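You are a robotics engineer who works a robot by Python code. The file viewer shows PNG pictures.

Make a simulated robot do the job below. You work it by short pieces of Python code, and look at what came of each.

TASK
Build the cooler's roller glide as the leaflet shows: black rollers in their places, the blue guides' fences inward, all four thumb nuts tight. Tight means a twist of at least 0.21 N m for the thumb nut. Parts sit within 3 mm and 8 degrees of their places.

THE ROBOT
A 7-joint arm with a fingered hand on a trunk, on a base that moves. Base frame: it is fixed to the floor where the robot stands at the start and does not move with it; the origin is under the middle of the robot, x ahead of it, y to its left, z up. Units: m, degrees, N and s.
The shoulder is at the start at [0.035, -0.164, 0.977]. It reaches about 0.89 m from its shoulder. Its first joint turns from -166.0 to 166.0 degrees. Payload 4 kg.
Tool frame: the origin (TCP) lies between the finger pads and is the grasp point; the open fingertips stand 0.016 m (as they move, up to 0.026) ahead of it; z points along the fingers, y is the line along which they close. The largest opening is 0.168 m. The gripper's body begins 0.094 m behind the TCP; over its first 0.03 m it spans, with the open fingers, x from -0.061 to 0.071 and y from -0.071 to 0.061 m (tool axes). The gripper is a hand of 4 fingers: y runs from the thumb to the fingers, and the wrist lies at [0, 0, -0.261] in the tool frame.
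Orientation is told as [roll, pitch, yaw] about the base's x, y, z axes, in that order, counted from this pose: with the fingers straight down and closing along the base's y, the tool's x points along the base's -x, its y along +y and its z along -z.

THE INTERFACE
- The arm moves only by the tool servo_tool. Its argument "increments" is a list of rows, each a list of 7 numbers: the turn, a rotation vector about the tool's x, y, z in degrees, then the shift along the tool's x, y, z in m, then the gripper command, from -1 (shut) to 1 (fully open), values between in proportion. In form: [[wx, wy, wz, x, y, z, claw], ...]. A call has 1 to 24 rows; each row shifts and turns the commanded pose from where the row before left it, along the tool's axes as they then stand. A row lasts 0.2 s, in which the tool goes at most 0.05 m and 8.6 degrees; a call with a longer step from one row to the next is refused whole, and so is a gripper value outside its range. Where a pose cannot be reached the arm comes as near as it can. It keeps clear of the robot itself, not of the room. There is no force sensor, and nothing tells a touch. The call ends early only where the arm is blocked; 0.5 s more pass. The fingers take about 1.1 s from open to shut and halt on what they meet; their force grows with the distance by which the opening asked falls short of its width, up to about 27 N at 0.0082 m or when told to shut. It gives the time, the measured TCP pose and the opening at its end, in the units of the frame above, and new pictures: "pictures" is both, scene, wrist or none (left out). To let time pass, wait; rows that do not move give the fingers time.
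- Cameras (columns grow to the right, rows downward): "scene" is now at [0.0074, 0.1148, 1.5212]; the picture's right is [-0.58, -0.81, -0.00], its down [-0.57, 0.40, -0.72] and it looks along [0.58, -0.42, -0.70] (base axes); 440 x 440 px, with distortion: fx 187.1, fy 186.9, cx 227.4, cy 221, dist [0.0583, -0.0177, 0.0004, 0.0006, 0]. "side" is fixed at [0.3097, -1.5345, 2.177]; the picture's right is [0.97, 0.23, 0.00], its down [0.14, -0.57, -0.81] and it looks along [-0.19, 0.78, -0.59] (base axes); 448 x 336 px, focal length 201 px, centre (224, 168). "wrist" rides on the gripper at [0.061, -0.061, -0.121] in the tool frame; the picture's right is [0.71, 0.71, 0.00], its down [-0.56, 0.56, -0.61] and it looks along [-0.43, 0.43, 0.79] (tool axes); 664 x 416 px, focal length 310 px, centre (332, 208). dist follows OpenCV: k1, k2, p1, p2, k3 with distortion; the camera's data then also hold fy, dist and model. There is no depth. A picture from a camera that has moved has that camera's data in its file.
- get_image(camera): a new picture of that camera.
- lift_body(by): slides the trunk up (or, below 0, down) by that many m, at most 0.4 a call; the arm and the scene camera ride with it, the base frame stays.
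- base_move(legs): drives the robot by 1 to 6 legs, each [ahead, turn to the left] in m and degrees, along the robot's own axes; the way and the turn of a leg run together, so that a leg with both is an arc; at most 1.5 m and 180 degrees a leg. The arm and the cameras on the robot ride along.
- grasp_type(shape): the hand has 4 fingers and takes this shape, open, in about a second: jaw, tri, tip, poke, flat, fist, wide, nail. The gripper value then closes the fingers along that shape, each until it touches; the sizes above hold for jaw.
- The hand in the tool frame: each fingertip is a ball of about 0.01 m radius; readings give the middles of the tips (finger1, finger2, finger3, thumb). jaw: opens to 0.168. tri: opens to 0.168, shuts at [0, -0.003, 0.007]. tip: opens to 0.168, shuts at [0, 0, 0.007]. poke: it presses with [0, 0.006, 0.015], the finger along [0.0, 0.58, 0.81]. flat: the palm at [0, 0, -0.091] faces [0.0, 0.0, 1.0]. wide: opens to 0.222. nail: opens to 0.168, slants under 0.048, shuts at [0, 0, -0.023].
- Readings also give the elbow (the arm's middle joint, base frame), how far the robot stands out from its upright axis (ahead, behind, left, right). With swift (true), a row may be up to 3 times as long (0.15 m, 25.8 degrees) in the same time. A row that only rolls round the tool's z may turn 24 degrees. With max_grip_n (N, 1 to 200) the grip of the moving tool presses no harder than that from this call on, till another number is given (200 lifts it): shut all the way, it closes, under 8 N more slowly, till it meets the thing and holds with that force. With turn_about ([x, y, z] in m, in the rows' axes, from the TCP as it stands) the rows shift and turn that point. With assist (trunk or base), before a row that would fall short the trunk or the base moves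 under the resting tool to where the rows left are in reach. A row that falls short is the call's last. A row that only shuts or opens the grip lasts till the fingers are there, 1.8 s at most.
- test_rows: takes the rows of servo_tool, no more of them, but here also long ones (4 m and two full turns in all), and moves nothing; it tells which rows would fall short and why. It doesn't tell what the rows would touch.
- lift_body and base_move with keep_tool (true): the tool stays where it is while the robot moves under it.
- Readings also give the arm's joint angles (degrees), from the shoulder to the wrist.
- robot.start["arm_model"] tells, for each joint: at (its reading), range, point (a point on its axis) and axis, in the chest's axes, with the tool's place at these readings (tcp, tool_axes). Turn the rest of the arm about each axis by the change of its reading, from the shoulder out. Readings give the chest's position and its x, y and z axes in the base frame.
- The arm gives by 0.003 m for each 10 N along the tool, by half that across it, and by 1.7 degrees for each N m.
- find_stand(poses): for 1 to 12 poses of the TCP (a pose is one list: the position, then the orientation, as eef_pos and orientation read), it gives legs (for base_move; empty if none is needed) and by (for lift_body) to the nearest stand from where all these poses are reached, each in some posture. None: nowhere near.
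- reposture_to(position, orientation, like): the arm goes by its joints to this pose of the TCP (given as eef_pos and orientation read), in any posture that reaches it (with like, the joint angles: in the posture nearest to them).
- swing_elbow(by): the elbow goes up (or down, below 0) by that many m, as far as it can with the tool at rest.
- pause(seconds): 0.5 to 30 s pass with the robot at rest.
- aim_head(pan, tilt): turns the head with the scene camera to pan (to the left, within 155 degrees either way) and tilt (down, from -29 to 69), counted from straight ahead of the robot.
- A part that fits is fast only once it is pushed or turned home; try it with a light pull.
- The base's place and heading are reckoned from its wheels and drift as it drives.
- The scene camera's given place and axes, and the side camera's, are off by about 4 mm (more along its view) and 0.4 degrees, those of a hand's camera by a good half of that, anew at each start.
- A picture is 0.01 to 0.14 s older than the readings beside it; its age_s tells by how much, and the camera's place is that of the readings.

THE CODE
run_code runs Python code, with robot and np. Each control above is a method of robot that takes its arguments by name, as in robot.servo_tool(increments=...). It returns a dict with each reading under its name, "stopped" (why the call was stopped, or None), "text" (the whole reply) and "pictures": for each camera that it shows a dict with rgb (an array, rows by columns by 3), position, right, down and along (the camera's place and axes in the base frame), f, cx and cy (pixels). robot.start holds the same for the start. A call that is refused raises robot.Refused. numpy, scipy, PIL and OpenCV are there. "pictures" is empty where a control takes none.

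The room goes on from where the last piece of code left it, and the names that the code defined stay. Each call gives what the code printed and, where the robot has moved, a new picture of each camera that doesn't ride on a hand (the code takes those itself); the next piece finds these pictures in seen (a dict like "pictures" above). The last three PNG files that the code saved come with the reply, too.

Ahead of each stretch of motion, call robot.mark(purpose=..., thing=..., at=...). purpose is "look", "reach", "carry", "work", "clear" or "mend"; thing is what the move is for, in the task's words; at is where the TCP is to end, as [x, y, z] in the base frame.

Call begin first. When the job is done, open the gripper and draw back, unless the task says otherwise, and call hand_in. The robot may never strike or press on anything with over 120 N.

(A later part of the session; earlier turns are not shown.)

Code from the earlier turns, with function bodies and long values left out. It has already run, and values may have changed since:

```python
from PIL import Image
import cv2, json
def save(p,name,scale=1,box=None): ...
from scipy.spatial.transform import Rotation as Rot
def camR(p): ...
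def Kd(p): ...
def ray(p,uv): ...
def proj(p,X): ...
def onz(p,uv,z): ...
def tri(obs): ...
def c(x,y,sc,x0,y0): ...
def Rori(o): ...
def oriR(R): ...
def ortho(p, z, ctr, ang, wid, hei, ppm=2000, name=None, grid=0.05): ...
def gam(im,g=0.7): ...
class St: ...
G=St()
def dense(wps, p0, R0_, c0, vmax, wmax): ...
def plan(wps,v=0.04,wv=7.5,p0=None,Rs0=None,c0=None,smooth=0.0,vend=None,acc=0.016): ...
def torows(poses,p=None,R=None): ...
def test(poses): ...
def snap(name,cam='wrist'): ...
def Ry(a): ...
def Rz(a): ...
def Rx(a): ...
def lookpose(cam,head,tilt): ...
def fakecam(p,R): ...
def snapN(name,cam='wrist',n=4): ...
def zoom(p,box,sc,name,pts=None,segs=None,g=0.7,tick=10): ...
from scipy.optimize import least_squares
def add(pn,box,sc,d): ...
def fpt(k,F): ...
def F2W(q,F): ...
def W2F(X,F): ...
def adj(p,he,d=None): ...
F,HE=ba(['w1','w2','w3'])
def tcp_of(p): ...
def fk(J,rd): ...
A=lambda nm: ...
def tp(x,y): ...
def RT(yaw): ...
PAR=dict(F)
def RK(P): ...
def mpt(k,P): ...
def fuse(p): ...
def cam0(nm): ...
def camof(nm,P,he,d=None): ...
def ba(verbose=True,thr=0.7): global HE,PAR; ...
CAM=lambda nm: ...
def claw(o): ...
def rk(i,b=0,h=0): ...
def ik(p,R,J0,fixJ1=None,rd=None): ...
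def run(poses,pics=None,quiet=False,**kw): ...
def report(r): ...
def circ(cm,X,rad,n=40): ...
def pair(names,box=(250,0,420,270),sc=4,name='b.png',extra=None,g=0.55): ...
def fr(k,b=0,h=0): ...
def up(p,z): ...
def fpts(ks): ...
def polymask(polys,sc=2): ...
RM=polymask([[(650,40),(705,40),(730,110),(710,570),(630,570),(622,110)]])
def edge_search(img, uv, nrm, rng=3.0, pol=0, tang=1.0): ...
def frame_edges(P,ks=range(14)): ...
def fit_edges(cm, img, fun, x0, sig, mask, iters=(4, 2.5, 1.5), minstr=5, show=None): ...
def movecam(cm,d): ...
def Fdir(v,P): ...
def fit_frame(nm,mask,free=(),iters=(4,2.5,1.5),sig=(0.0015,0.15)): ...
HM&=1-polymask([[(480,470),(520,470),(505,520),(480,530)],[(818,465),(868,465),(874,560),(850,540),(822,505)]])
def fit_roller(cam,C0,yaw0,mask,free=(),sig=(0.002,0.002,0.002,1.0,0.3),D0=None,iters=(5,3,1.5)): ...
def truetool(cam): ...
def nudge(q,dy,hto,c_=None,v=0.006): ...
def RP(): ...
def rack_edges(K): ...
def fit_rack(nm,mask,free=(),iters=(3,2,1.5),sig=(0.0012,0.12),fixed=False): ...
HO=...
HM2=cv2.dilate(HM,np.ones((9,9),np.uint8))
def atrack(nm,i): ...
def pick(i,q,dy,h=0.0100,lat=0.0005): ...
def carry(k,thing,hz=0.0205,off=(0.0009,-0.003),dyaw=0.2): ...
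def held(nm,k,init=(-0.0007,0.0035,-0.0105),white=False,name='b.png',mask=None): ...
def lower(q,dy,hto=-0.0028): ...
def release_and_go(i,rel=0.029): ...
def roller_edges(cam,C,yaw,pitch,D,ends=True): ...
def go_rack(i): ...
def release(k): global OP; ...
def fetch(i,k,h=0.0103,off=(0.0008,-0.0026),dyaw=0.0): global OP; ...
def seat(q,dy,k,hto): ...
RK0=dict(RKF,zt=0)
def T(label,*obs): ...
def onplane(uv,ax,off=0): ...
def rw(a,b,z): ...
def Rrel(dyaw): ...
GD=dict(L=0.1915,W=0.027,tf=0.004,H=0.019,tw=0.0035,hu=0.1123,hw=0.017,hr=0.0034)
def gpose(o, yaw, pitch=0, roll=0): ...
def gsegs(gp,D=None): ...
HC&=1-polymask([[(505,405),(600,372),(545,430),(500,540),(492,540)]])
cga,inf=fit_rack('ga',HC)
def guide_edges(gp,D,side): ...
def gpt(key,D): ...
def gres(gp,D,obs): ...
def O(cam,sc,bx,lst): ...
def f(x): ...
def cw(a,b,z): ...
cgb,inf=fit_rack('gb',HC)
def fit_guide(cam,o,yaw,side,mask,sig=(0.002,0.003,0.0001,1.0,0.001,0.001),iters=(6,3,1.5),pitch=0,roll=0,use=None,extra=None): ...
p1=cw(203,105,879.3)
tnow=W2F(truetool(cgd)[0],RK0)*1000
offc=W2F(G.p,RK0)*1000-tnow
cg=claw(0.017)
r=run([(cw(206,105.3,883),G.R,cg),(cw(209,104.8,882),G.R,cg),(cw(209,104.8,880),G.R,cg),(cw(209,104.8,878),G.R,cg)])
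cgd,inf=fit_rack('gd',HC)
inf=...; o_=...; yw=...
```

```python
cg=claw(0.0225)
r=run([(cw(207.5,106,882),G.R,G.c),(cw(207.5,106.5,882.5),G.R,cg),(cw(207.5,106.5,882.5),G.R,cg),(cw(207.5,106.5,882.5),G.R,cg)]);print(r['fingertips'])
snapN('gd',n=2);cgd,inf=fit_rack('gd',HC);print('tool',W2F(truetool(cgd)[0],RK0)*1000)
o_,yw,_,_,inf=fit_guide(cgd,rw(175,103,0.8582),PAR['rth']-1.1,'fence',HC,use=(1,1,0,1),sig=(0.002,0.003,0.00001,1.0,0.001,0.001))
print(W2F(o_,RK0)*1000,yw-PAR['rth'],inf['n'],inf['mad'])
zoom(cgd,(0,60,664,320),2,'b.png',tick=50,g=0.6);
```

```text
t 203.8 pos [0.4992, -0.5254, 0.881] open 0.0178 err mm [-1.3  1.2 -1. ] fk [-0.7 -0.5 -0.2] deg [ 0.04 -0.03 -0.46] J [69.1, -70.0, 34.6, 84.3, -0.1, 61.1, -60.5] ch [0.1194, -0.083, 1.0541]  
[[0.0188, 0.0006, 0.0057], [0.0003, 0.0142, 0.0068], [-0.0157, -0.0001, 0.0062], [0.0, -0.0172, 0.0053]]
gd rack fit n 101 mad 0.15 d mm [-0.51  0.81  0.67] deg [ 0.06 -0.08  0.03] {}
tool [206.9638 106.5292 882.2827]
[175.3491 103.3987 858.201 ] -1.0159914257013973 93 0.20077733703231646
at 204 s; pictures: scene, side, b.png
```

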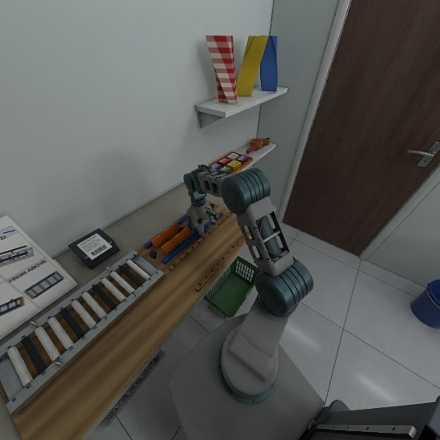

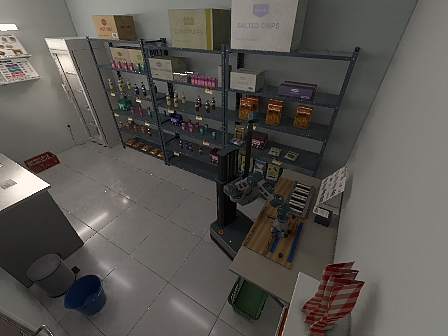

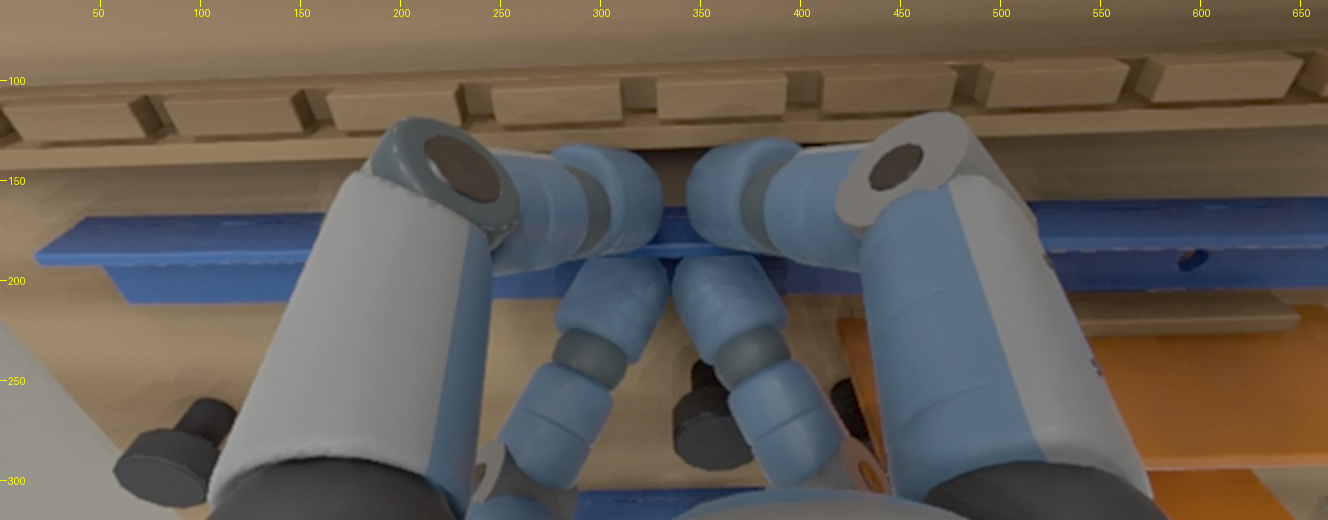

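```python
r=run([(cw(208,106.2,882),G.R,cg),(cw(208.5,106,881),G.R,cg),(cw(209,106,879.7),G.R,cg),(cw(209,106,878.3),G.R,cg)]);print(r['fingertips'])
snapN('gd',n=2);cgd,inf=fit_rack('gd',HC);print('tool',W2F(truetool(cgd)[0],RK0)*1000)
o_,yw,_,_,inf=fit_guide(cgd,o_,yw,'fence',HC,use=(1,1,0,1),sig=(0.002,0.003,0.00001,1.0,0.001,0.001))
print(W2F(o_,RK0)*1000,yw-PAR['rth'],inf['n'],inf['mad'])
zoom(cgd,(0,60,664,320),2,'b.png',tick=50,g=0.6);
```

```text
t 204.8 pos [0.4988, -0.5264, 0.8813] open 0.0182 err mm [-0.8  1.5  3.5] fk [-0.1  0.8  3.2] deg [ 0.08 -0.2  -0.27] J [69.2, -69.9, 34.7, 84.4, -0.4, 60.8, -60.6] ch [0.1191, -0.0825, 1.0542]  
[[0.0188, 0.0006, 0.0057], [-0.0001, 0.0138, 0.0061], [-0.0136, 0.0001, 0.006], [-0.0004, -0.0156, 0.0047]]
gd rack fit n 102 mad 0.14 d mm [-0.17  0.32  0.75] deg [ 0.02 -0.09  0.01] {}
tool [207.4563 106.7066 881.8637]
[175.2786 103.8401 858.202 ] -0.9146011254465982 92 0.17885530472632188
at 205 s; pictures: scene, side, b.png
```

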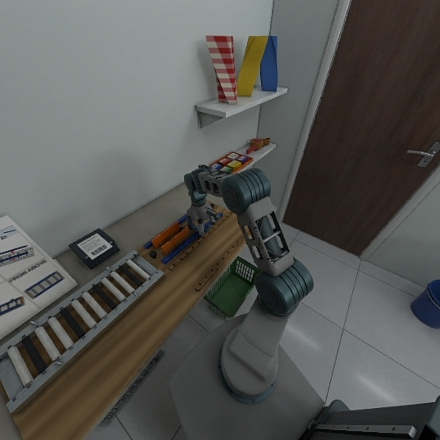

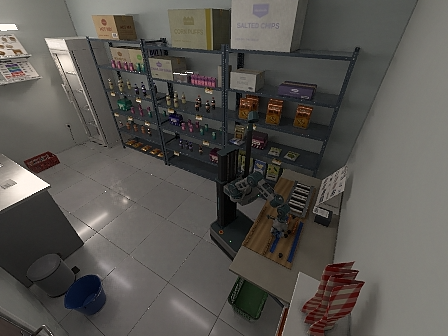

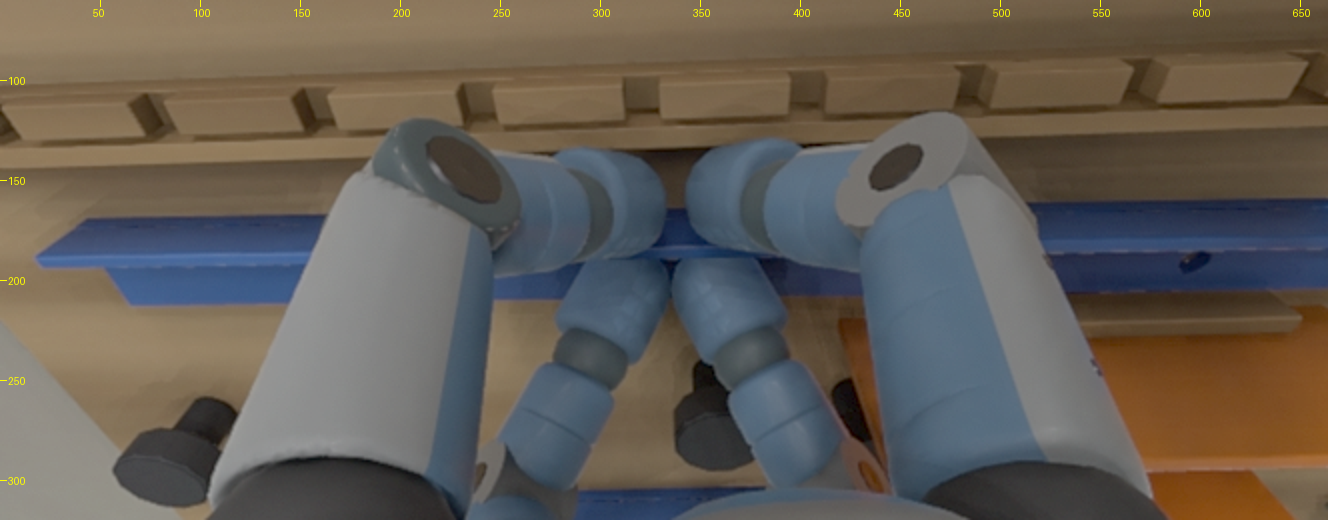

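```python
p1=cw(207.5,106,881.3)
r=run([(p1,G.R,cg),(p1,G.R,-1.0)],max_grip_n=20);print(r['fingertips'])
snapN('gd',n=3);cgd,inf=fit_rack('gd',HC);print('tool',W2F(truetool(cgd)[0],RK0)*1000)
o_,yw,_,_,inf=fit_guide(cgd,o_,yw,'fence',HC,use=(1,1,0,1),sig=(0.002,0.003,0.00001,1.0,0.001,0.001))
print(W2F(o_,RK0)*1000,yw-PAR['rth'],inf['n'],inf['mad'])
robot.mark(purpose='carry',thing='blue guide',at=[float(x) for x in F2W((0.032,0.068,0.024),PAR)])
r=run([(p1+[0,0,z],G.R,-1) for z in (0.002,0.005,0.008,0.011,0.013)]);print(r['fingertips'])
snapN('ge',n=3);cge,inf=fit_rack('ge',HC);print('tool',W2F(truetool(cge)[0],RK0)*1000)
a=zoom(cgd,(0,130,664,250),2,None,tick=50,g=0.6);b=zoom(cge,(0,130,664,250),2,None,tick=50,g=0.6)
Image.fromarray(np.concatenate([np.array(a),np.array(b)],0)).save('a.png')
```

```text
t 205.7 pos [0.4983, -0.5259, 0.8794] open 0.0152 err mm [-1.7  0.6 -1.4] fk [-1.4 -0.  -0.1] deg [ 0.12 -0.08 -0.38] J [69.3, -70.1, 34.5, 84.7, -0.3, 60.8, -60.5] ch [0.1195, -0.083, 1.054]  
[[0.015, 0.0001, 0.0045], [-0.0001, 0.0098, 0.0062], [-0.0118, -0.0001, 0.0055], [-0.0001, -0.0146, 0.0038]]
gd rack fit n 98 mad 0.13 d mm [0.26 0.79 0.78] deg [ 0.03 -0.07  0.  ] {}
tool [206.328  105.9628 881.4285]
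[175.5866 102.8553 858.2029] -1.219407530923565 91 0.22875861172715095
t 207.3 pos [0.4993, -0.5261, 0.8955] open 0.016 err mm [-0.7  0.4  1.7] fk [-1.1 -0.8  0.3] deg [ 0.    0.01 -0.54] J [68.7, -69.5, 33.2, 84.0, 0.0, 62.8, -60.6] ch [0.1195, -0.083, 1.0541]  
[[0.0139, 0.0001, 0.0051], [-0.0002, 0.0109, 0.0051], [-0.01, -0.0001, 0.0046], [-0.0003, -0.0144, 0.0037]]
ge rack fit n 124 mad 0.15 d mm [-0.1   0.61  0.24] deg [ 0.1  -0.07  0.08] {}
tool [207.1019 106.3216 894.6019]
at 207 s; pictures: scene, side, a.png
```

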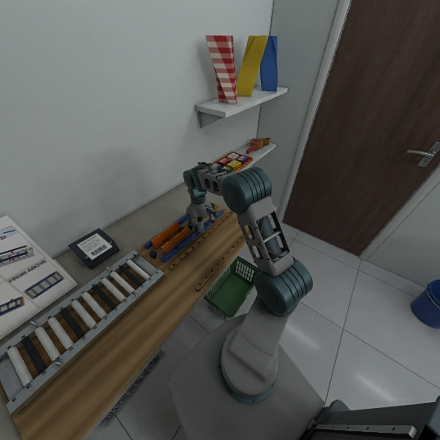

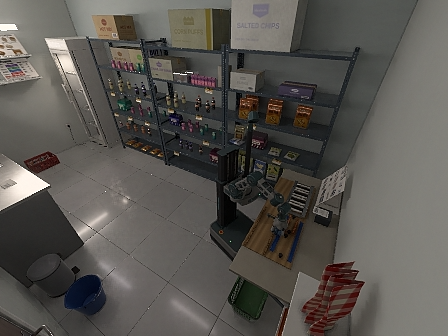

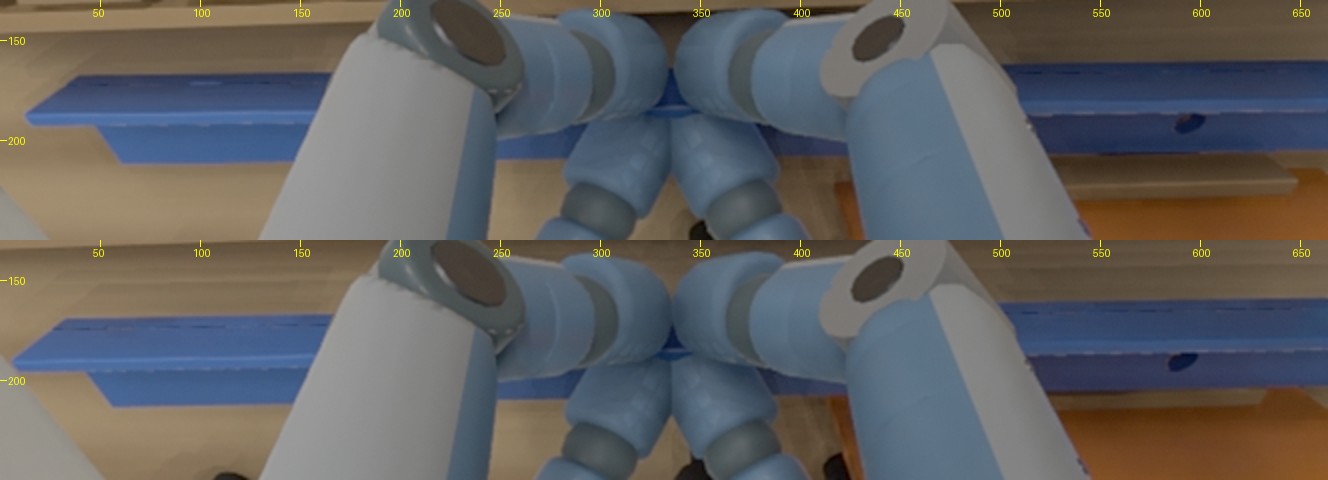

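```python
def gview(cam,segs=None,y0=150,y1=225,name='a.png',sc=7):
    a=zoom(cam,(0,y0,180,y1),sc,None,g=0.5,segs=segs);b=zoom(cam,(484,y0,664,y1),sc,None,g=0.5,segs=segs)
    Image.fromarray(np.concatenate([np.array(a),np.array(b)],0)).save(name)
gview(cge)
```

```text
at 207 s; pictures: a.png
```

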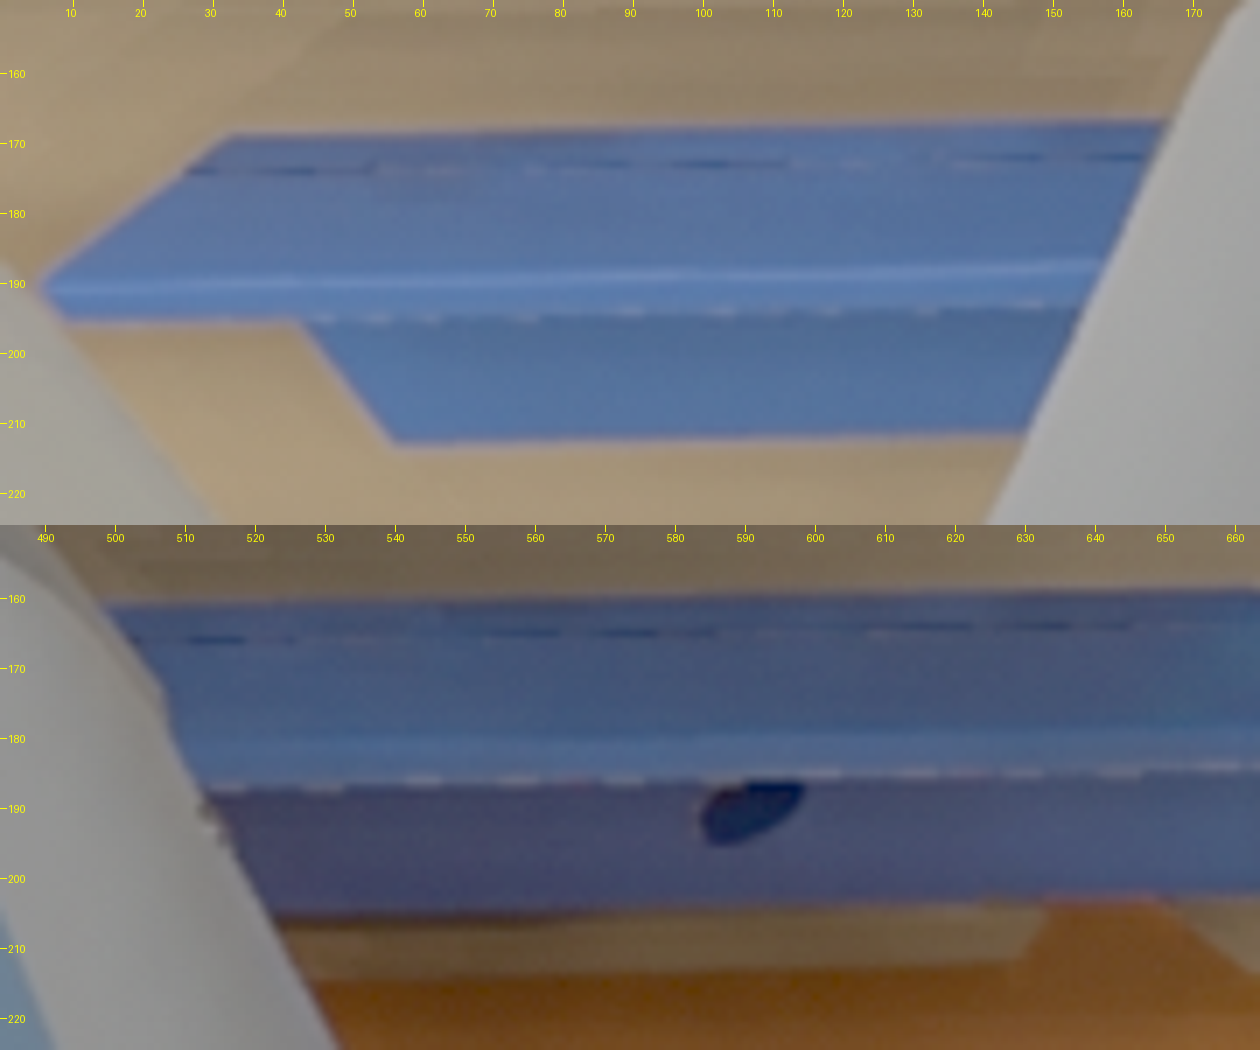

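```python
def guide_edges2(gp,D,side):
    o,M=gp;X=[];N=[];T=[];P=[]
    if side=='fence': ed=[((0,0),(-1,0),0),((D['tw'],D['H']),(1,0),0),((D['W'],D['tf']),(1,0),0)]
    else: ed=[((D['W'],0),(1,0),0),((D['tw'],D['H']),(1,0),0),((0,D['H']),(-1,0),0)]
    for (w_,z),(nw,nz),pl in ed:
        for u in np.linspace(-0.185,0.185,75): X.append((u,w_,z));N.append((0,nw,nz));T.append((1,0,0));P.append(pl)
    for sg in(-1,1):
        for w_ in np.linspace(0.017,0.025,6): X.append((sg*D['L'],w_,D['tf']));N.append((sg,0,0));T.append((0,1,0));P.append(0)
        for z in np.linspace(0.003,0.016,8): X.append((sg*D['L'],0 if side=='fence' else D['tw'],z));N.append((sg,0,0));T.append((0,0,1));P.append(0)
        for t in np.radians(np.linspace(5,175,14) if side=='fence' else np.linspace(175,365,14)):
            X.append((sg*D['hu']+D['hr']*np.cos(t),D['hw']+D['hr']*np.sin(t),D['tf']));N.append((np.cos(t),np.sin(t),0));T.append((-np.sin(t),np.cos(t),0));P.append(1)
    return np.array(X)@M.T+o,(np.array(N,float)@M.T,np.array(T,float)@M.T),np.array(P)
def fit_guide2(cam,o,yaw,pitch,roll,side,mask,sig,free=(),iters=(4,2.5,1.5)):
    o=np.array(o,float);_,M0=gpose(o,yaw)
    def gp(x): return gpose(o+M0@x[:3],yaw+x[3],pitch+x[4],roll+x[5])
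    def fun(x):
        X,N,P=guide_edges2(gp(x),dict(GD,**{k:GD[k]+x[6+i] for i,k in enumerate(free)}),side);return cam,X,N,P
    x,inf=fit_edges(cam,cam['rgb'],fun,np.zeros(6+len(free)),np.r_[sig,[0.001]*len(free)],mask,iters,minstr=3)
    inf['D']={k:float(GD[k]+x[6+i]) for i,k in enumerate(free)}
    return gp(x)[0],yaw+x[3],pitch+x[4],roll+x[5],inf
HG=cv2.dilate(HC,np.ones((3,3),np.uint8))|polymask([[(480,250),(860,250),(860,520),(480,520)]])
GD['hr']=0.0035
o,yw,pi,ro,inf=fit_guide2(cga,rw(171,92.3,0.8582),PAR['rth']-3.15,0,0,'fence',HG|polymask([[(0,200),(400,200),(400,280),(0,280)]]),(0.001,0.001,0.00001,0.5,1e-4,1e-4),free=('W','tw','hr','hw','L'),iters=(2,1.5))
print(W2F(o,RK0)*1000,yw-PAR['rth'],inf['D'],inf['n'],inf['mad'])
o,yw,pi,ro,inf=fit_guide2(cgb,rw(171,101.5,0.8582),PAR['rth']-1.9,0,0,'fence',HG,(0.001,0.001,0.00001,0.5,1e-4,1e-4),free=('W','tw','hr','hw','L'),iters=(2,1.5))
print(W2F(o,RK0)*1000,yw-PAR['rth'],inf['D'],inf['n'],inf['mad'])
o,yw,pi,ro,inf=fit_guide2(cgb,rw(171,101.5,0.8582),PAR['rth']-1.9,0,0,'fence',HG,(0.002,0.002,0.002,1,2,5),iters=(2,1.5))
print('free pose on table',W2F(o,RK0)*1000,yw-PAR['rth'],pi,ro,inf['n'],inf['mad'])
o,yw,pi,ro,inf=fit_guide2(cgd,rw(175.6,102.8,0.8582),PAR['rth']-1.2,0,0,'fence',HG,(0.002,0.002,0.002,1,2,5),iters=(2,1.5))
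print('gripped',W2F(o,RK0)*1000,yw-PAR['rth'],pi,ro,inf['n'],inf['mad'])
ob=O(cge,7,(0,150),[(('b',1),(228,135)),(('tn',1),(40,285)),(('ft',1),(395,446)),(('b',0),(1150,120)),(('ft',0),(1000,434)),(('tf',0),(1030,307)),(('tf',0),(100,322))])+O(cge,7,(484,150-75),[(('b',0),(130,605)),(('b',0),(1240,588)),(('ft',0),(1240,893)),(('ft',0),(300,918)),(('tf',0),(230,790)),(('tf',0),(1240,768)),(('hole',-1),(750,806))])
f=lambda x:gres(gpose(rw(x[0],x[1],x[2]/1000),PAR['rth']+x[3],x[4],x[5]),GD,ob)
oo=least_squares(f,[175,103,871,-1.2,0,0]);print('manual',oo.x,oo.fun.round(1))
x=oo.x;o,yw,pi,ro,inf=fit_guide2(cge,rw(x[0],x[1],x[2]/1000),PAR['rth']+x[3],x[4],x[5],'fence',HG,(0.002,0.002,0.002,1,2,5),iters=(2,1.5))
print('lifted',W2F(o,RK0)*1000,yw-PAR['rth'],pi,ro,inf['n'],inf['mad'])
gview(cge,gsegs(gpose(o,yw,pi,ro)))
```

```text
[170.934   92.1274 858.2   ] -3.150065183887506 {'W': 0.027203722741479485, 'tw': 0.004036321340283303, 'hr': 0.0037511162626619613, 'hw': 0.016793043749316557, 'L': 0.18964821522282033} 97 0.11425308795125952
[170.657  101.3701 858.2001] -1.865360260889755 {'W': 0.027171043774402662, 'tw': 0.003944415846445279, 'hr': 0.003731792071503801, 'hw': 0.016887288904168463, 'L': 0.1896812825569857} 108 0.10509634585781459
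free pose on table [171.8802 101.2139 858.5963] -1.6383103305687143 0.359138114327198 0.1920444145911718 109 0.22486409488304285
gripped [177.22   102.4328 858.9743] -0.7979426107592964 0.6364342227608202 0.03616011867611399 106 0.22179397740389292
manual [176.7809 103.0523 871.8284  -1.4405  -0.8424  -1.6137] [ 0.1  0.4 -0.4 -0.7  0.2 -0.1  0.4  0.   0.1  0.2  0.4  0.1  0.3 -0.9 -0.4  0.3  0.  -0.2]
lifted [178.6906 102.5514 872.5259] -1.0060930005088515 -0.21035360792990343 -1.7011533389305595 107 0.17206803790492506
at 207 s; pictures: a.png
```

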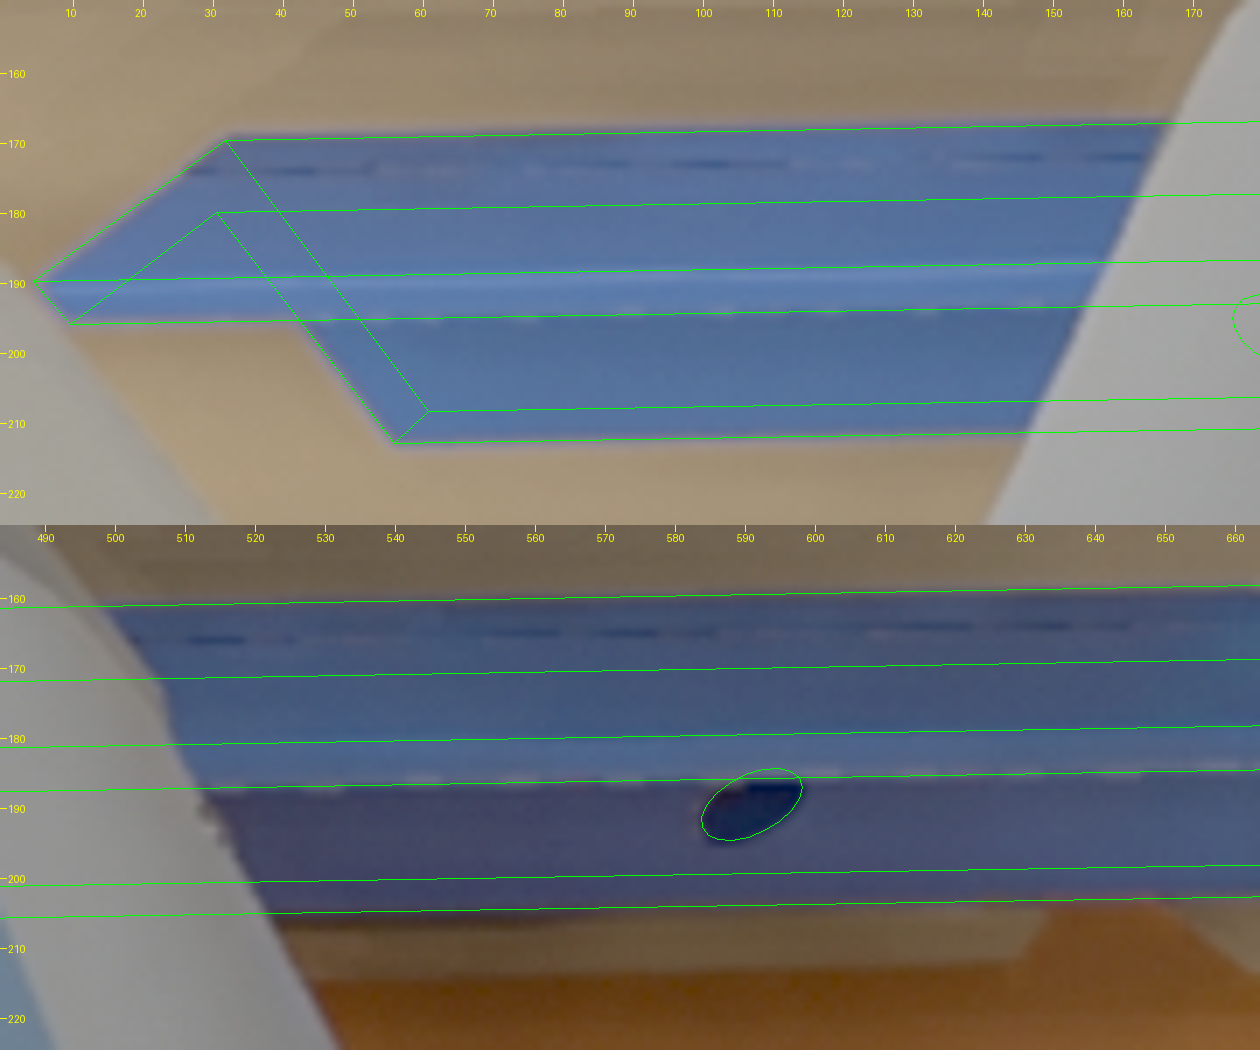

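```python
GD.update(W=0.0272,tw=0.004,hr=0.00374,hw=0.01685,L=0.18967)
o0,yw0,_,_,inf=fit_guide2(cgd,rw(175.6,102.8,0.8582),PAR['rth']-1.2,0,0,'fence',HG,(0.002,0.002,0.00001,1,1e-4,3),iters=(2,1.5))
t0,R0t=truetool(cgd);_,M0=gpose(o0,yw0);PIN=M0.T@(t0-o0);print('tool in guide frame',PIN*1000,yw0-PAR['rth'],inf['mad'])
def held_guide(cam,inh,side,mask,pin):
    t,R=truetool(cam);o=t+R@inh[0];M=R@inh[1]
    yaw=np.degrees(np.arctan2(M[1,1],M[0,1]));_,Mz=gpose(o,yaw);e=Rot.from_matrix(Mz.T@M).as_euler('YXZ',degrees=True)
    yaw+=e[2];pitch,roll=e[0],e[1]
    pc=np.array([pin[0],0.002,0.018]);P0=o+M@pc;_,M0=gpose(o,yaw)
    def gp(x):
        _,Mx=gpose(o,yaw+x[3],pitch+x[4],roll+x[5]);return P0+M0@x[:3]-Mx@pc,Mx
    def fun(x):
        X,N,P=guide_edges2(gp(x),GD,side);return cam,X,N,P
    x,inf=fit_edges(cam,cam['rgb'],fun,np.zeros(6),np.array([0.00005,0.001,0.0005,1,1,3]),mask,(4,2.5,1.5),minstr=3)
    o,M=gp(x);print('   guide fit: pinch shift',(x[:3]*1000).round(2),'ypr',np.round([yaw+x[3]-PAR['th'],pitch+x[4],roll+x[5]],2),'n',inf['n'],'mad',round(inf['mad'],2))
    return (o,M),(R.T@(o-t),R.T@M)
o0,M0=gpose(o0,yw0);INH=(R0t.T@(o0-t0),R0t.T@M0)
gp,INH=held_guide(cge,INH,'fence',HG,PIN)
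gp,INH=held_guide(cge,INH,'fence',HG,PIN)
print(W2F(gp[0],RK0)*1000)
def tool_for(o,M,inh):
    R=M@inh[1].T;return o-R@inh[0],R
oT,MT=gpose(F2W((0,PAR['sb']-GD['hw'],0.023),PAR),PAR['th'],0,-1.0)
pT,RTg=tool_for(oT,MT,INH);print(W2F(pT,PAR),oriR(RTg))
ps=[(G.p+[0,0,0.004],G.R,-1)]
ps+=plan([(up(G.p,0.962),G.R),(up(pT,0.962),RTg),(pT,RTg)],smooth=0.6,v=0.03,acc=0.008,vend=0.005,p0=ps[0][0])
test(ps)
r=run(ps);print(r['fingertips'])
snapN('gh',n=3)
zoom(CAM('gh'),(0,0,664,416),2,'a.png',tick=50,g=0.6);
```

```text
tool in guide frame [31.281   3.88   23.2282] -1.2395442117083277 0.14780518553046512
   guide fit: pinch shift [0.02 0.26 0.75] ypr [-1.56 -0.97 -1.78] n 108 mad 0.14
   guide fit: pinch shift [ 0.02 -0.    0.01] ypr [-1.55 -0.97 -1.78] n 108 mad 0.14
[176.074  102.9671 871.6753]
[0.0313 0.0702 0.0455] [  1.3561   0.1982 -61.6923]
every row is in reach
fingertips at the last pose, as now bent (base frame): [[0.733, -0.118, 0.926], [0.748, -0.126, 0.926], [0.744, -0.14, 0.926], [0.727, -0.137, 0.926]]
t 212.6 pos [0.741, -0.1302, 0.9302] open 0.0155 err mm [ 2.  -0.  -0.5] fk [ 1.5 -0.6 -0.1] deg [-0.2  -0.06 -0.24] J [24.0, -73.2, 44.2, 59.1, -1.2, 75.4, -12.5] ch [0.1201, -0.0823, 1.0593]  
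[[0.0139, 0.0001, 0.0051], [-0.0002, 0.0109, 0.0051], [-0.01, -0.0001, 0.0046], [-0.0003, -0.0144, 0.0037]]
at 213 s; pictures: scene, side, a.png
```

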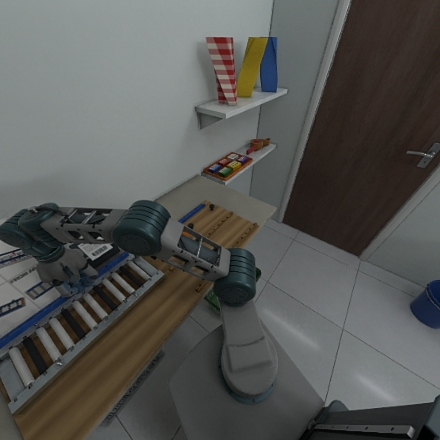

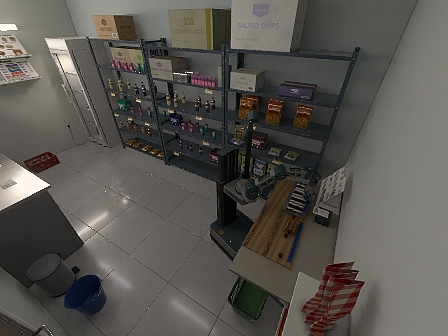

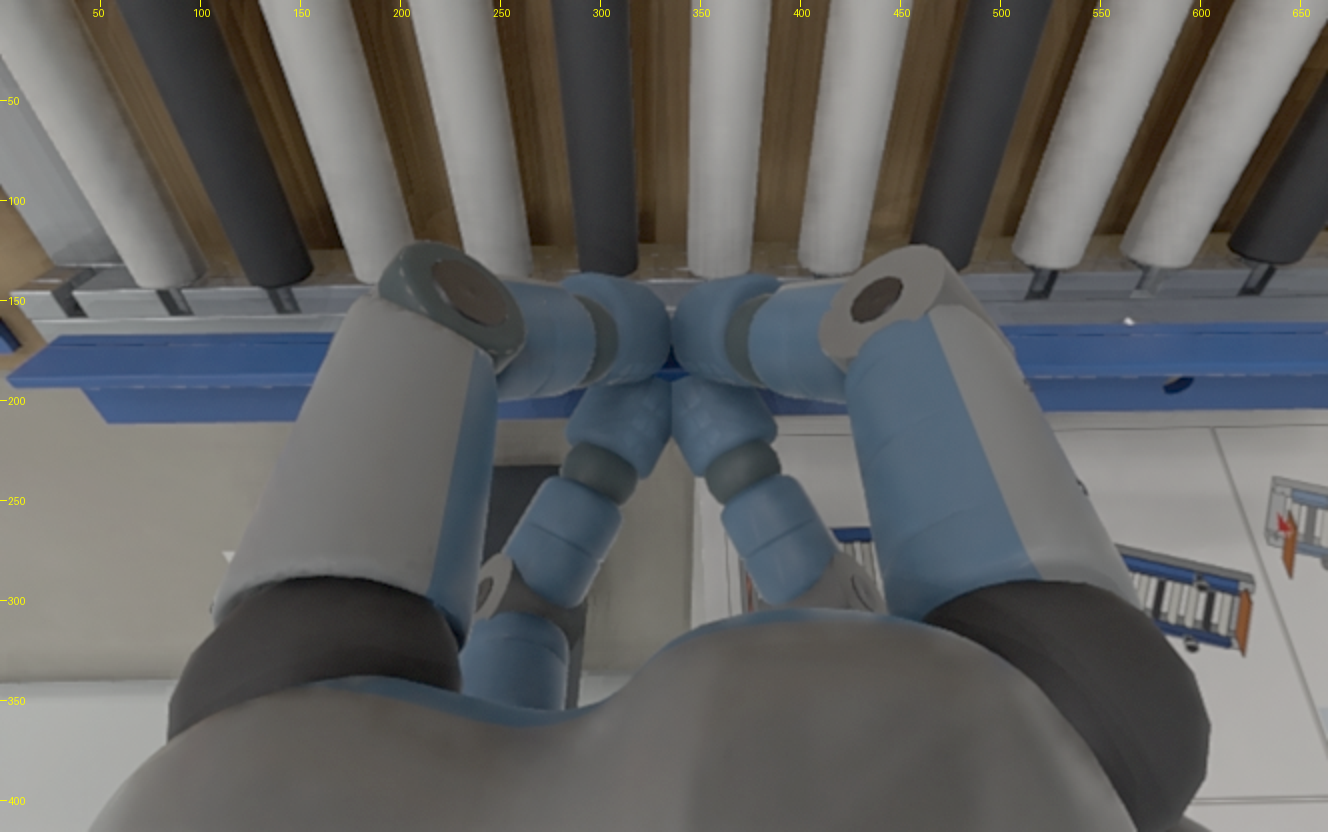

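```python
def guide_mask(cam,gp):
    m=np.zeros((416,664),np.uint8);o,M=gp
    P=np.array([(u,w_,z) for u in np.linspace(-0.19,0.19,3) for w_,z in((0,0),(0,0.018),(0.004,0.018),(0.027,0.004),(0.027,0))])@M.T+o
    cv2.fillConvexPoly(m,cv2.convexHull(proj(cam,P).astype(np.int32)),1);return cv2.dilate(m,np.ones((7,7),np.uint8))
def at_studs(nm,sgn,side,mask=None):
    global INH
    mask=HG if mask is None else mask
    cm=camof(nm,PAR,HE);gp,_=held_guide(cm,INH,side,mask,PIN)
    cmf,inf=fit_frame(nm,mask|guide_mask(cm,gp),iters=(3,2,1.5),sig=(0.001,0.08))
    gp,INH=held_guide(cmf,INH,side,mask,PIN);o,M=gp;E=[]
    for u in(-1,1):
        h=W2F(o+M@[u*GD['hu'],GD['hw'],0],PAR);e=h-[np.sign(h[0])*PAR['sa'],sgn*PAR['sb'],0];E.append((h[0],e))
    E=[e for _,e in sorted(E,key=lambda t:t[0])]
    print('   holes vs studs (left,right) mm',(E[0]*1000).round(2),(E[1]*1000).round(2))
    return cmf,gp,E,inf
cmf,gp,E,inf=at_studs('gh',1,'fence')
def studsegs():
    S=[]
    for a in(-1,1):
        for b in(-1,1):
            for z in(0,PAR['sh']): S.append([F2W((a*PAR['sa']+0.0025*np.cos(t),b*PAR['sb']+0.0025*np.sin(t),z),PAR) for t in np.linspace(0,6.29,12)])
    return S
def gview(cam,segs=None,pts=None,y0=125,y1=215,name='a.png',sc=7):
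    a=zoom(cam,(0,y0,180,y1),sc,None,g=0.55,segs=segs,pts=pts);b=zoom(cam,(484,y0,664,y1),sc,None,g=0.55,segs=segs,pts=pts)
    Image.fromarray(np.concatenate([np.array(a),np.array(b)],0)).save(name)
gview(cmf,gsegs(gp)[6:]+studsegs(),inf['X'])
```

```text
guide fit: pinch shift [0.01 0.13 0.22] ypr [-0.82 -0.36 -1.6 ] n 107 mad 0.17
gh frame fit n 50 mad 0.1 d mm [-0.8   0.4  -0.04] deg [0.02 0.   0.06] {}
   guide fit: pinch shift [0.01 0.13 0.21] ypr [-0.76 -0.34 -1.61] n 107 mad 0.17
   holes vs studs (left,right) mm [-0.09  2.66 21.76] [ 0.4  -0.33 23.09]
at 213 s; pictures: a.png
```

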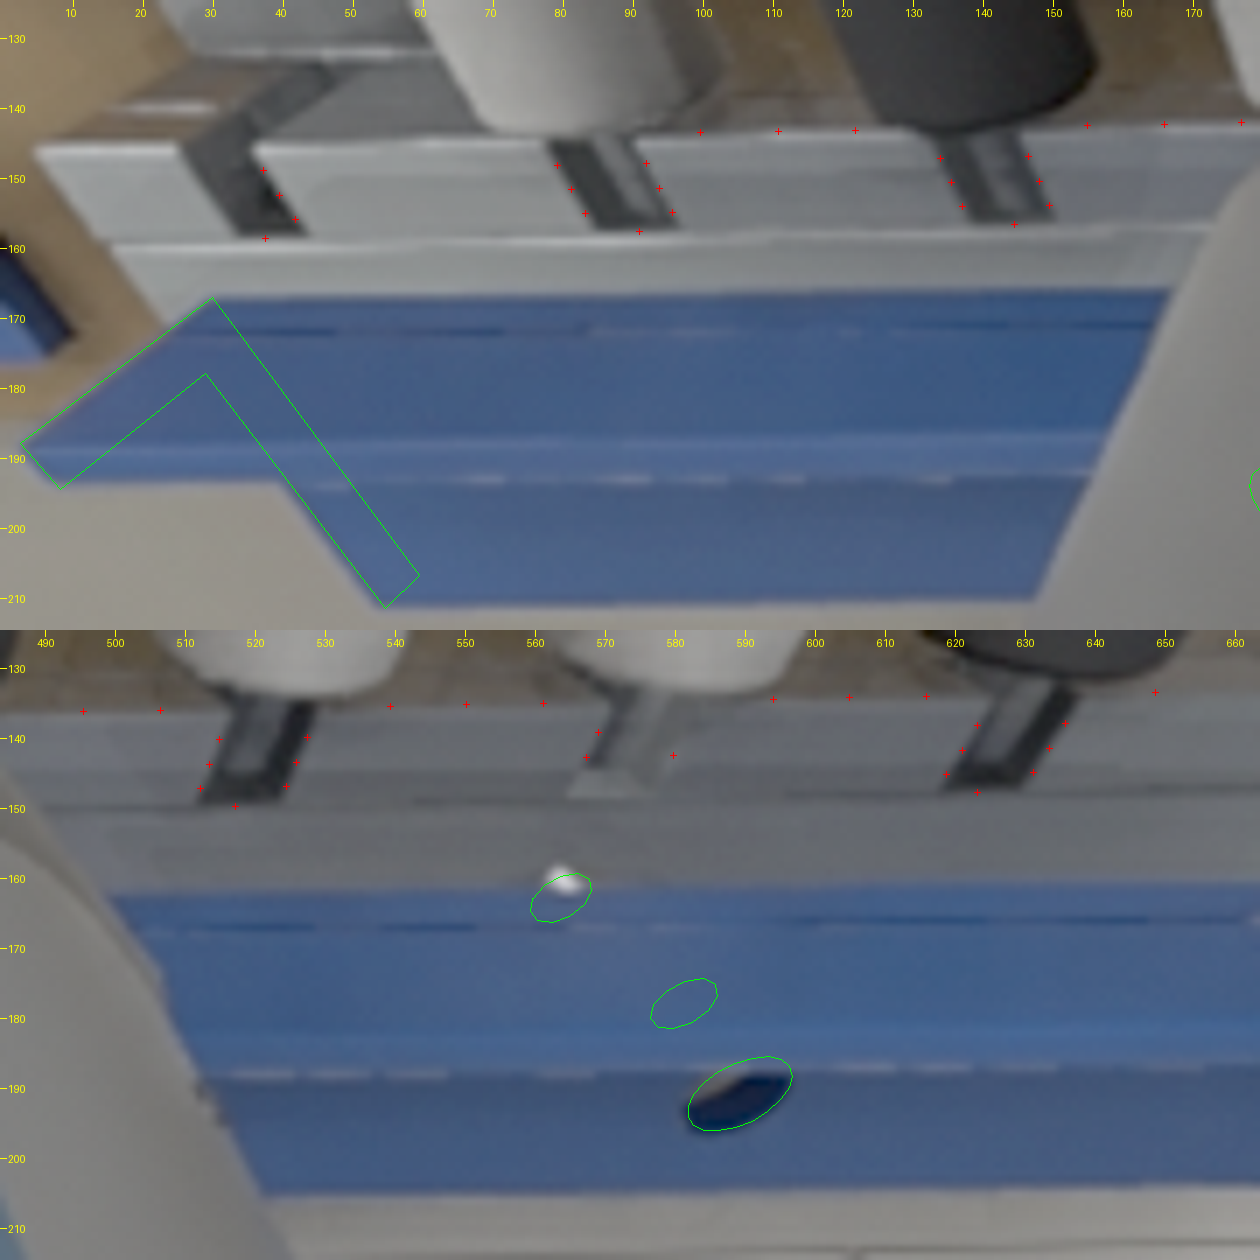

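```python
ims=[]
for nm,m,st in (('w6',HO,(1,-1)),('w2',HO,(1,-1)),('w2',HO,(1,1)),('w3',HO,(1,1)),('w3',HO,(-1,1)),('r2',HM2,(1,-1)),('h1',HM|RM,(-1,-1)),('hs',HM|RM,(1,-1))):
    cm=CAM(nm) if nm[0]=='w' else (fit_rack(nm,m)[0] if nm=='r2' else fit_frame(nm,m)[0])
    u=proj(cm,F2W((st[0]*PAR['sa'],st[1]*PAR['sb'],0.008),PAR));x0=int(np.clip(u[0]-17,0,630));y0=int(np.clip(u[1]-17,0,380))
    ims.append(np.array(zoom(cm,(x0,y0,x0+34,y0+34),10,None,segs=studsegs(),tick=0)))
Image.fromarray(np.concatenate([np.concatenate(ims[:4],1),np.concatenate(ims[4:],1)],0)).save('a.png')
```

```text
r2 rack fit n 100 mad 0.11 d mm [0.03 0.12 0.7 ] deg [ 0.13 -0.06 -0.01] {}
h1 frame fit n 103 mad 0.11 d mm [-0.16 -0.3  -1.13] deg [ 0.02 -0.    0.  ] {}
hs frame fit n 65 mad 0.15 d mm [ 0.97  0.47 -0.37] deg [0.12 0.02 0.06] {}
at 213 s; pictures: a.png
```

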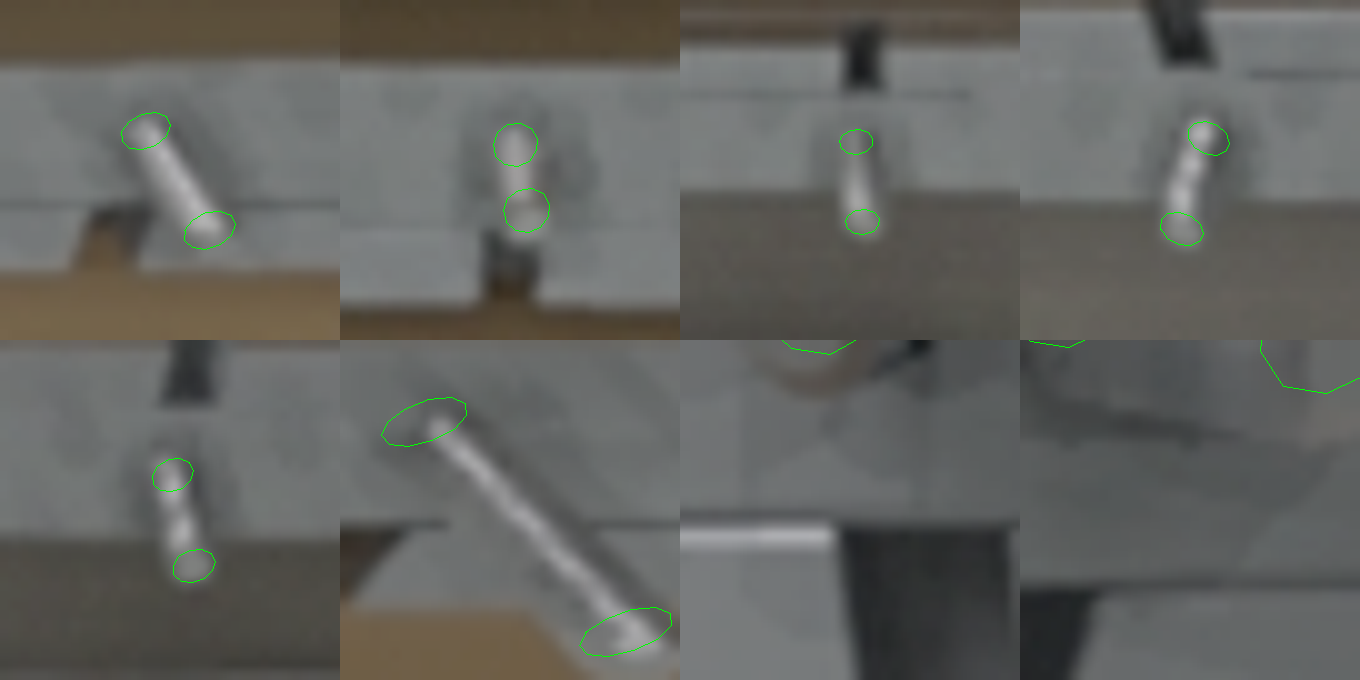

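```python
PAR.update(sh=0.018,sb=0.083,sa=0.1125)
def guide_step(cmf,gp,hz,sgn,gain=1.0,level=1.0):
    # commanded pose that takes the guide to its place at height hz
    o,M=gp;t,R=truetool(cmf)
    yaw=PAR['th']+(0 if sgn>0 else 180);_,Mz=gpose(o,yaw);e=Rot.from_matrix(Mz.T@M).as_euler('ZYX',degrees=True)
    Mn=Mz@Rz(e[0]*(1-gain))@Ry(e[1]*(1-level))@Rx(e[2]);hc=np.array([0,GD['hw'],0])
    hn=F2W((0,sgn*PAR['sb'],hz),PAR);h0=o+M@hc;hn[:2]=h0[:2]+(hn[:2]-h0[:2])*gain
    Dq=Mn@M.T;tn=hn+Dq@(t-h0)
    return G.p+(tn-t),Dq@G.R
p1,R1=guide_step(cmf,gp,0.0198,1)
r=run(plan([(p1,R1)],v=0.002,wv=0.5,acc=0.002))
snapN('gh',n=3);cmf,gp,E,inf=at_studs('gh',1,'fence')
gview(cmf,gsegs(gp)[6:]+studsegs(),inf['X'])
```

```text
t 213.6 pos [0.7379, -0.1315, 0.9283] open 0.0154 err mm [-0.1 -1.5  0.4] fk [ 0.6 -2.  -0.5] deg [-0.03 -0.14 -0.05] J [25.0, -73.7, 44.1, 59.9, -2.9, 74.4, -12.3] ch [0.1202, -0.0822, 1.0593]  
   guide fit: pinch shift [ 0.01 -0.01 -0.02] ypr [ 0.1   0.44 -1.18] n 106 mad 0.16
gh frame fit n 49 mad 0.12 d mm [-0.18  0.3   0.05] deg [ 0.05 -0.01  0.07] {}
   guide fit: pinch shift [ 0.01 -0.01 -0.02] ypr [ 0.17  0.48 -1.18] n 106 mad 0.16
   holes vs studs (left,right) mm [ 0.61 -0.79 21.07] [ 1.22 -0.11 19.16]
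at 214 s; pictures: scene, side, a.png
```

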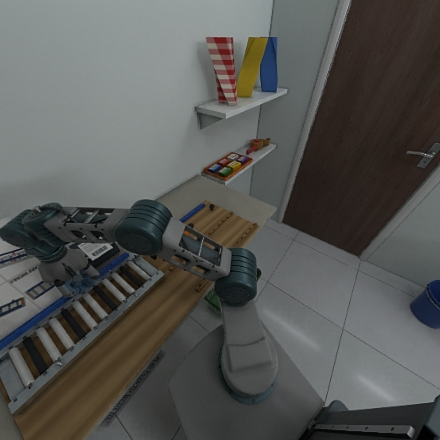

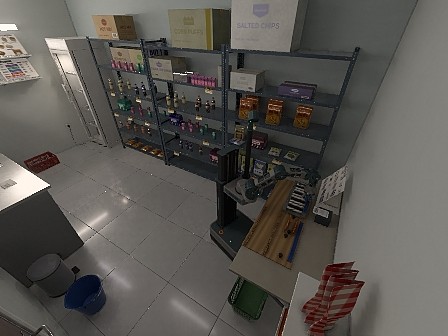

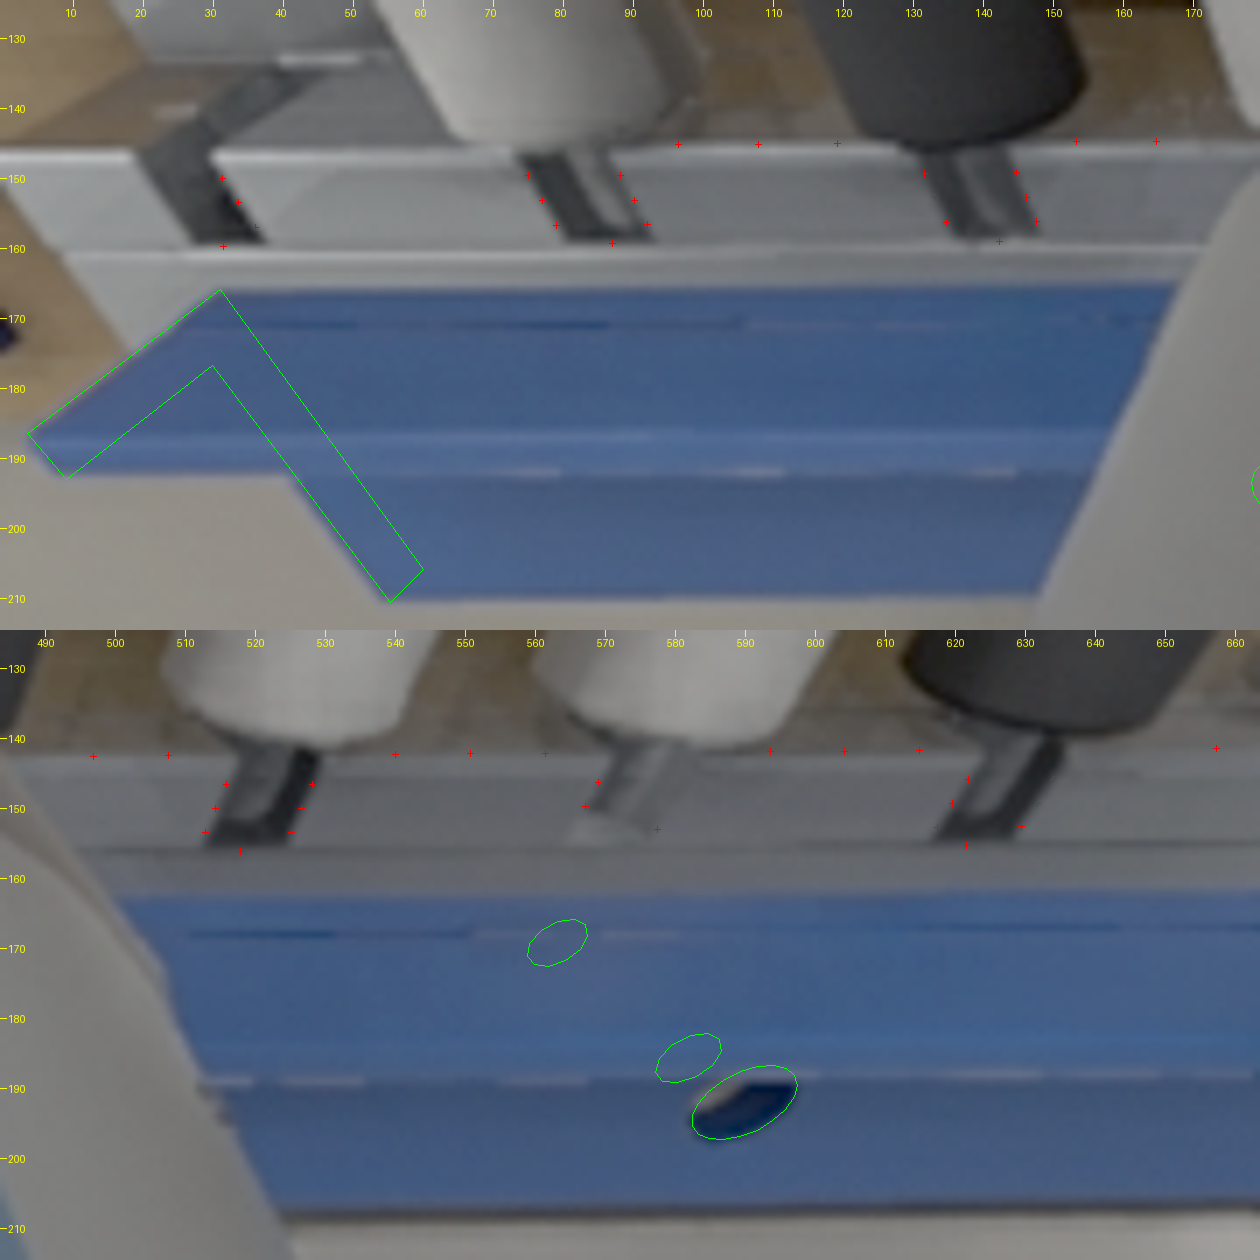

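```python
p1,R1=guide_step(cmf,gp,0.0198,1,gain=0.8,level=0.5)
ps=[(p1,R1,-1),(p1+[0,0,-0.0005],R1,-1)]+[(p1+[0,0,-z],R1,-1) for z in (0.002,0.004,0.006,0.008)]
r=run(ps);print(r['fingertips'])
snapN('gh',n=3);cmf,gp,E,inf=at_studs('gh',1,'fence')
gview(cmf,gsegs(gp)[6:]+studsegs(),inf['X'])
```

```text
t 215.3 pos [0.7387, -0.1305, 0.9191] open 0.0154 err mm [ 0.2 -1.2 -0.6] fk [ 1.2 -1.3 -0.2] deg [ 0.1  -0.04 -0.11] J [24.7, -73.6, 44.9, 60.1, -2.5, 73.6, -12.3] ch [0.1201, -0.0823, 1.0593]  
[[0.0139, 0.0001, 0.0051], [-0.0002, 0.0109, 0.0051], [-0.01, -0.0001, 0.0046], [-0.0003, -0.0144, 0.0037]]
   guide fit: pinch shift [ 0.02 -0.03  0.01] ypr [-0.3   0.16 -1.23] n 99 mad 0.25
gh frame fit n 33 mad 0.13 d mm [-0.17  0.52  0.01] deg [ 0.03 -0.   -0.03] {}
   guide fit: pinch shift [ 0.02 -0.03  0.01] ypr [-0.33  0.18 -1.24] n 99 mad 0.25
   holes vs studs (left,right) mm [-0.45  0.94 11.72] [ 0.17 -0.35 11.  ]
at 215 s; pictures: scene, side, a.png
```

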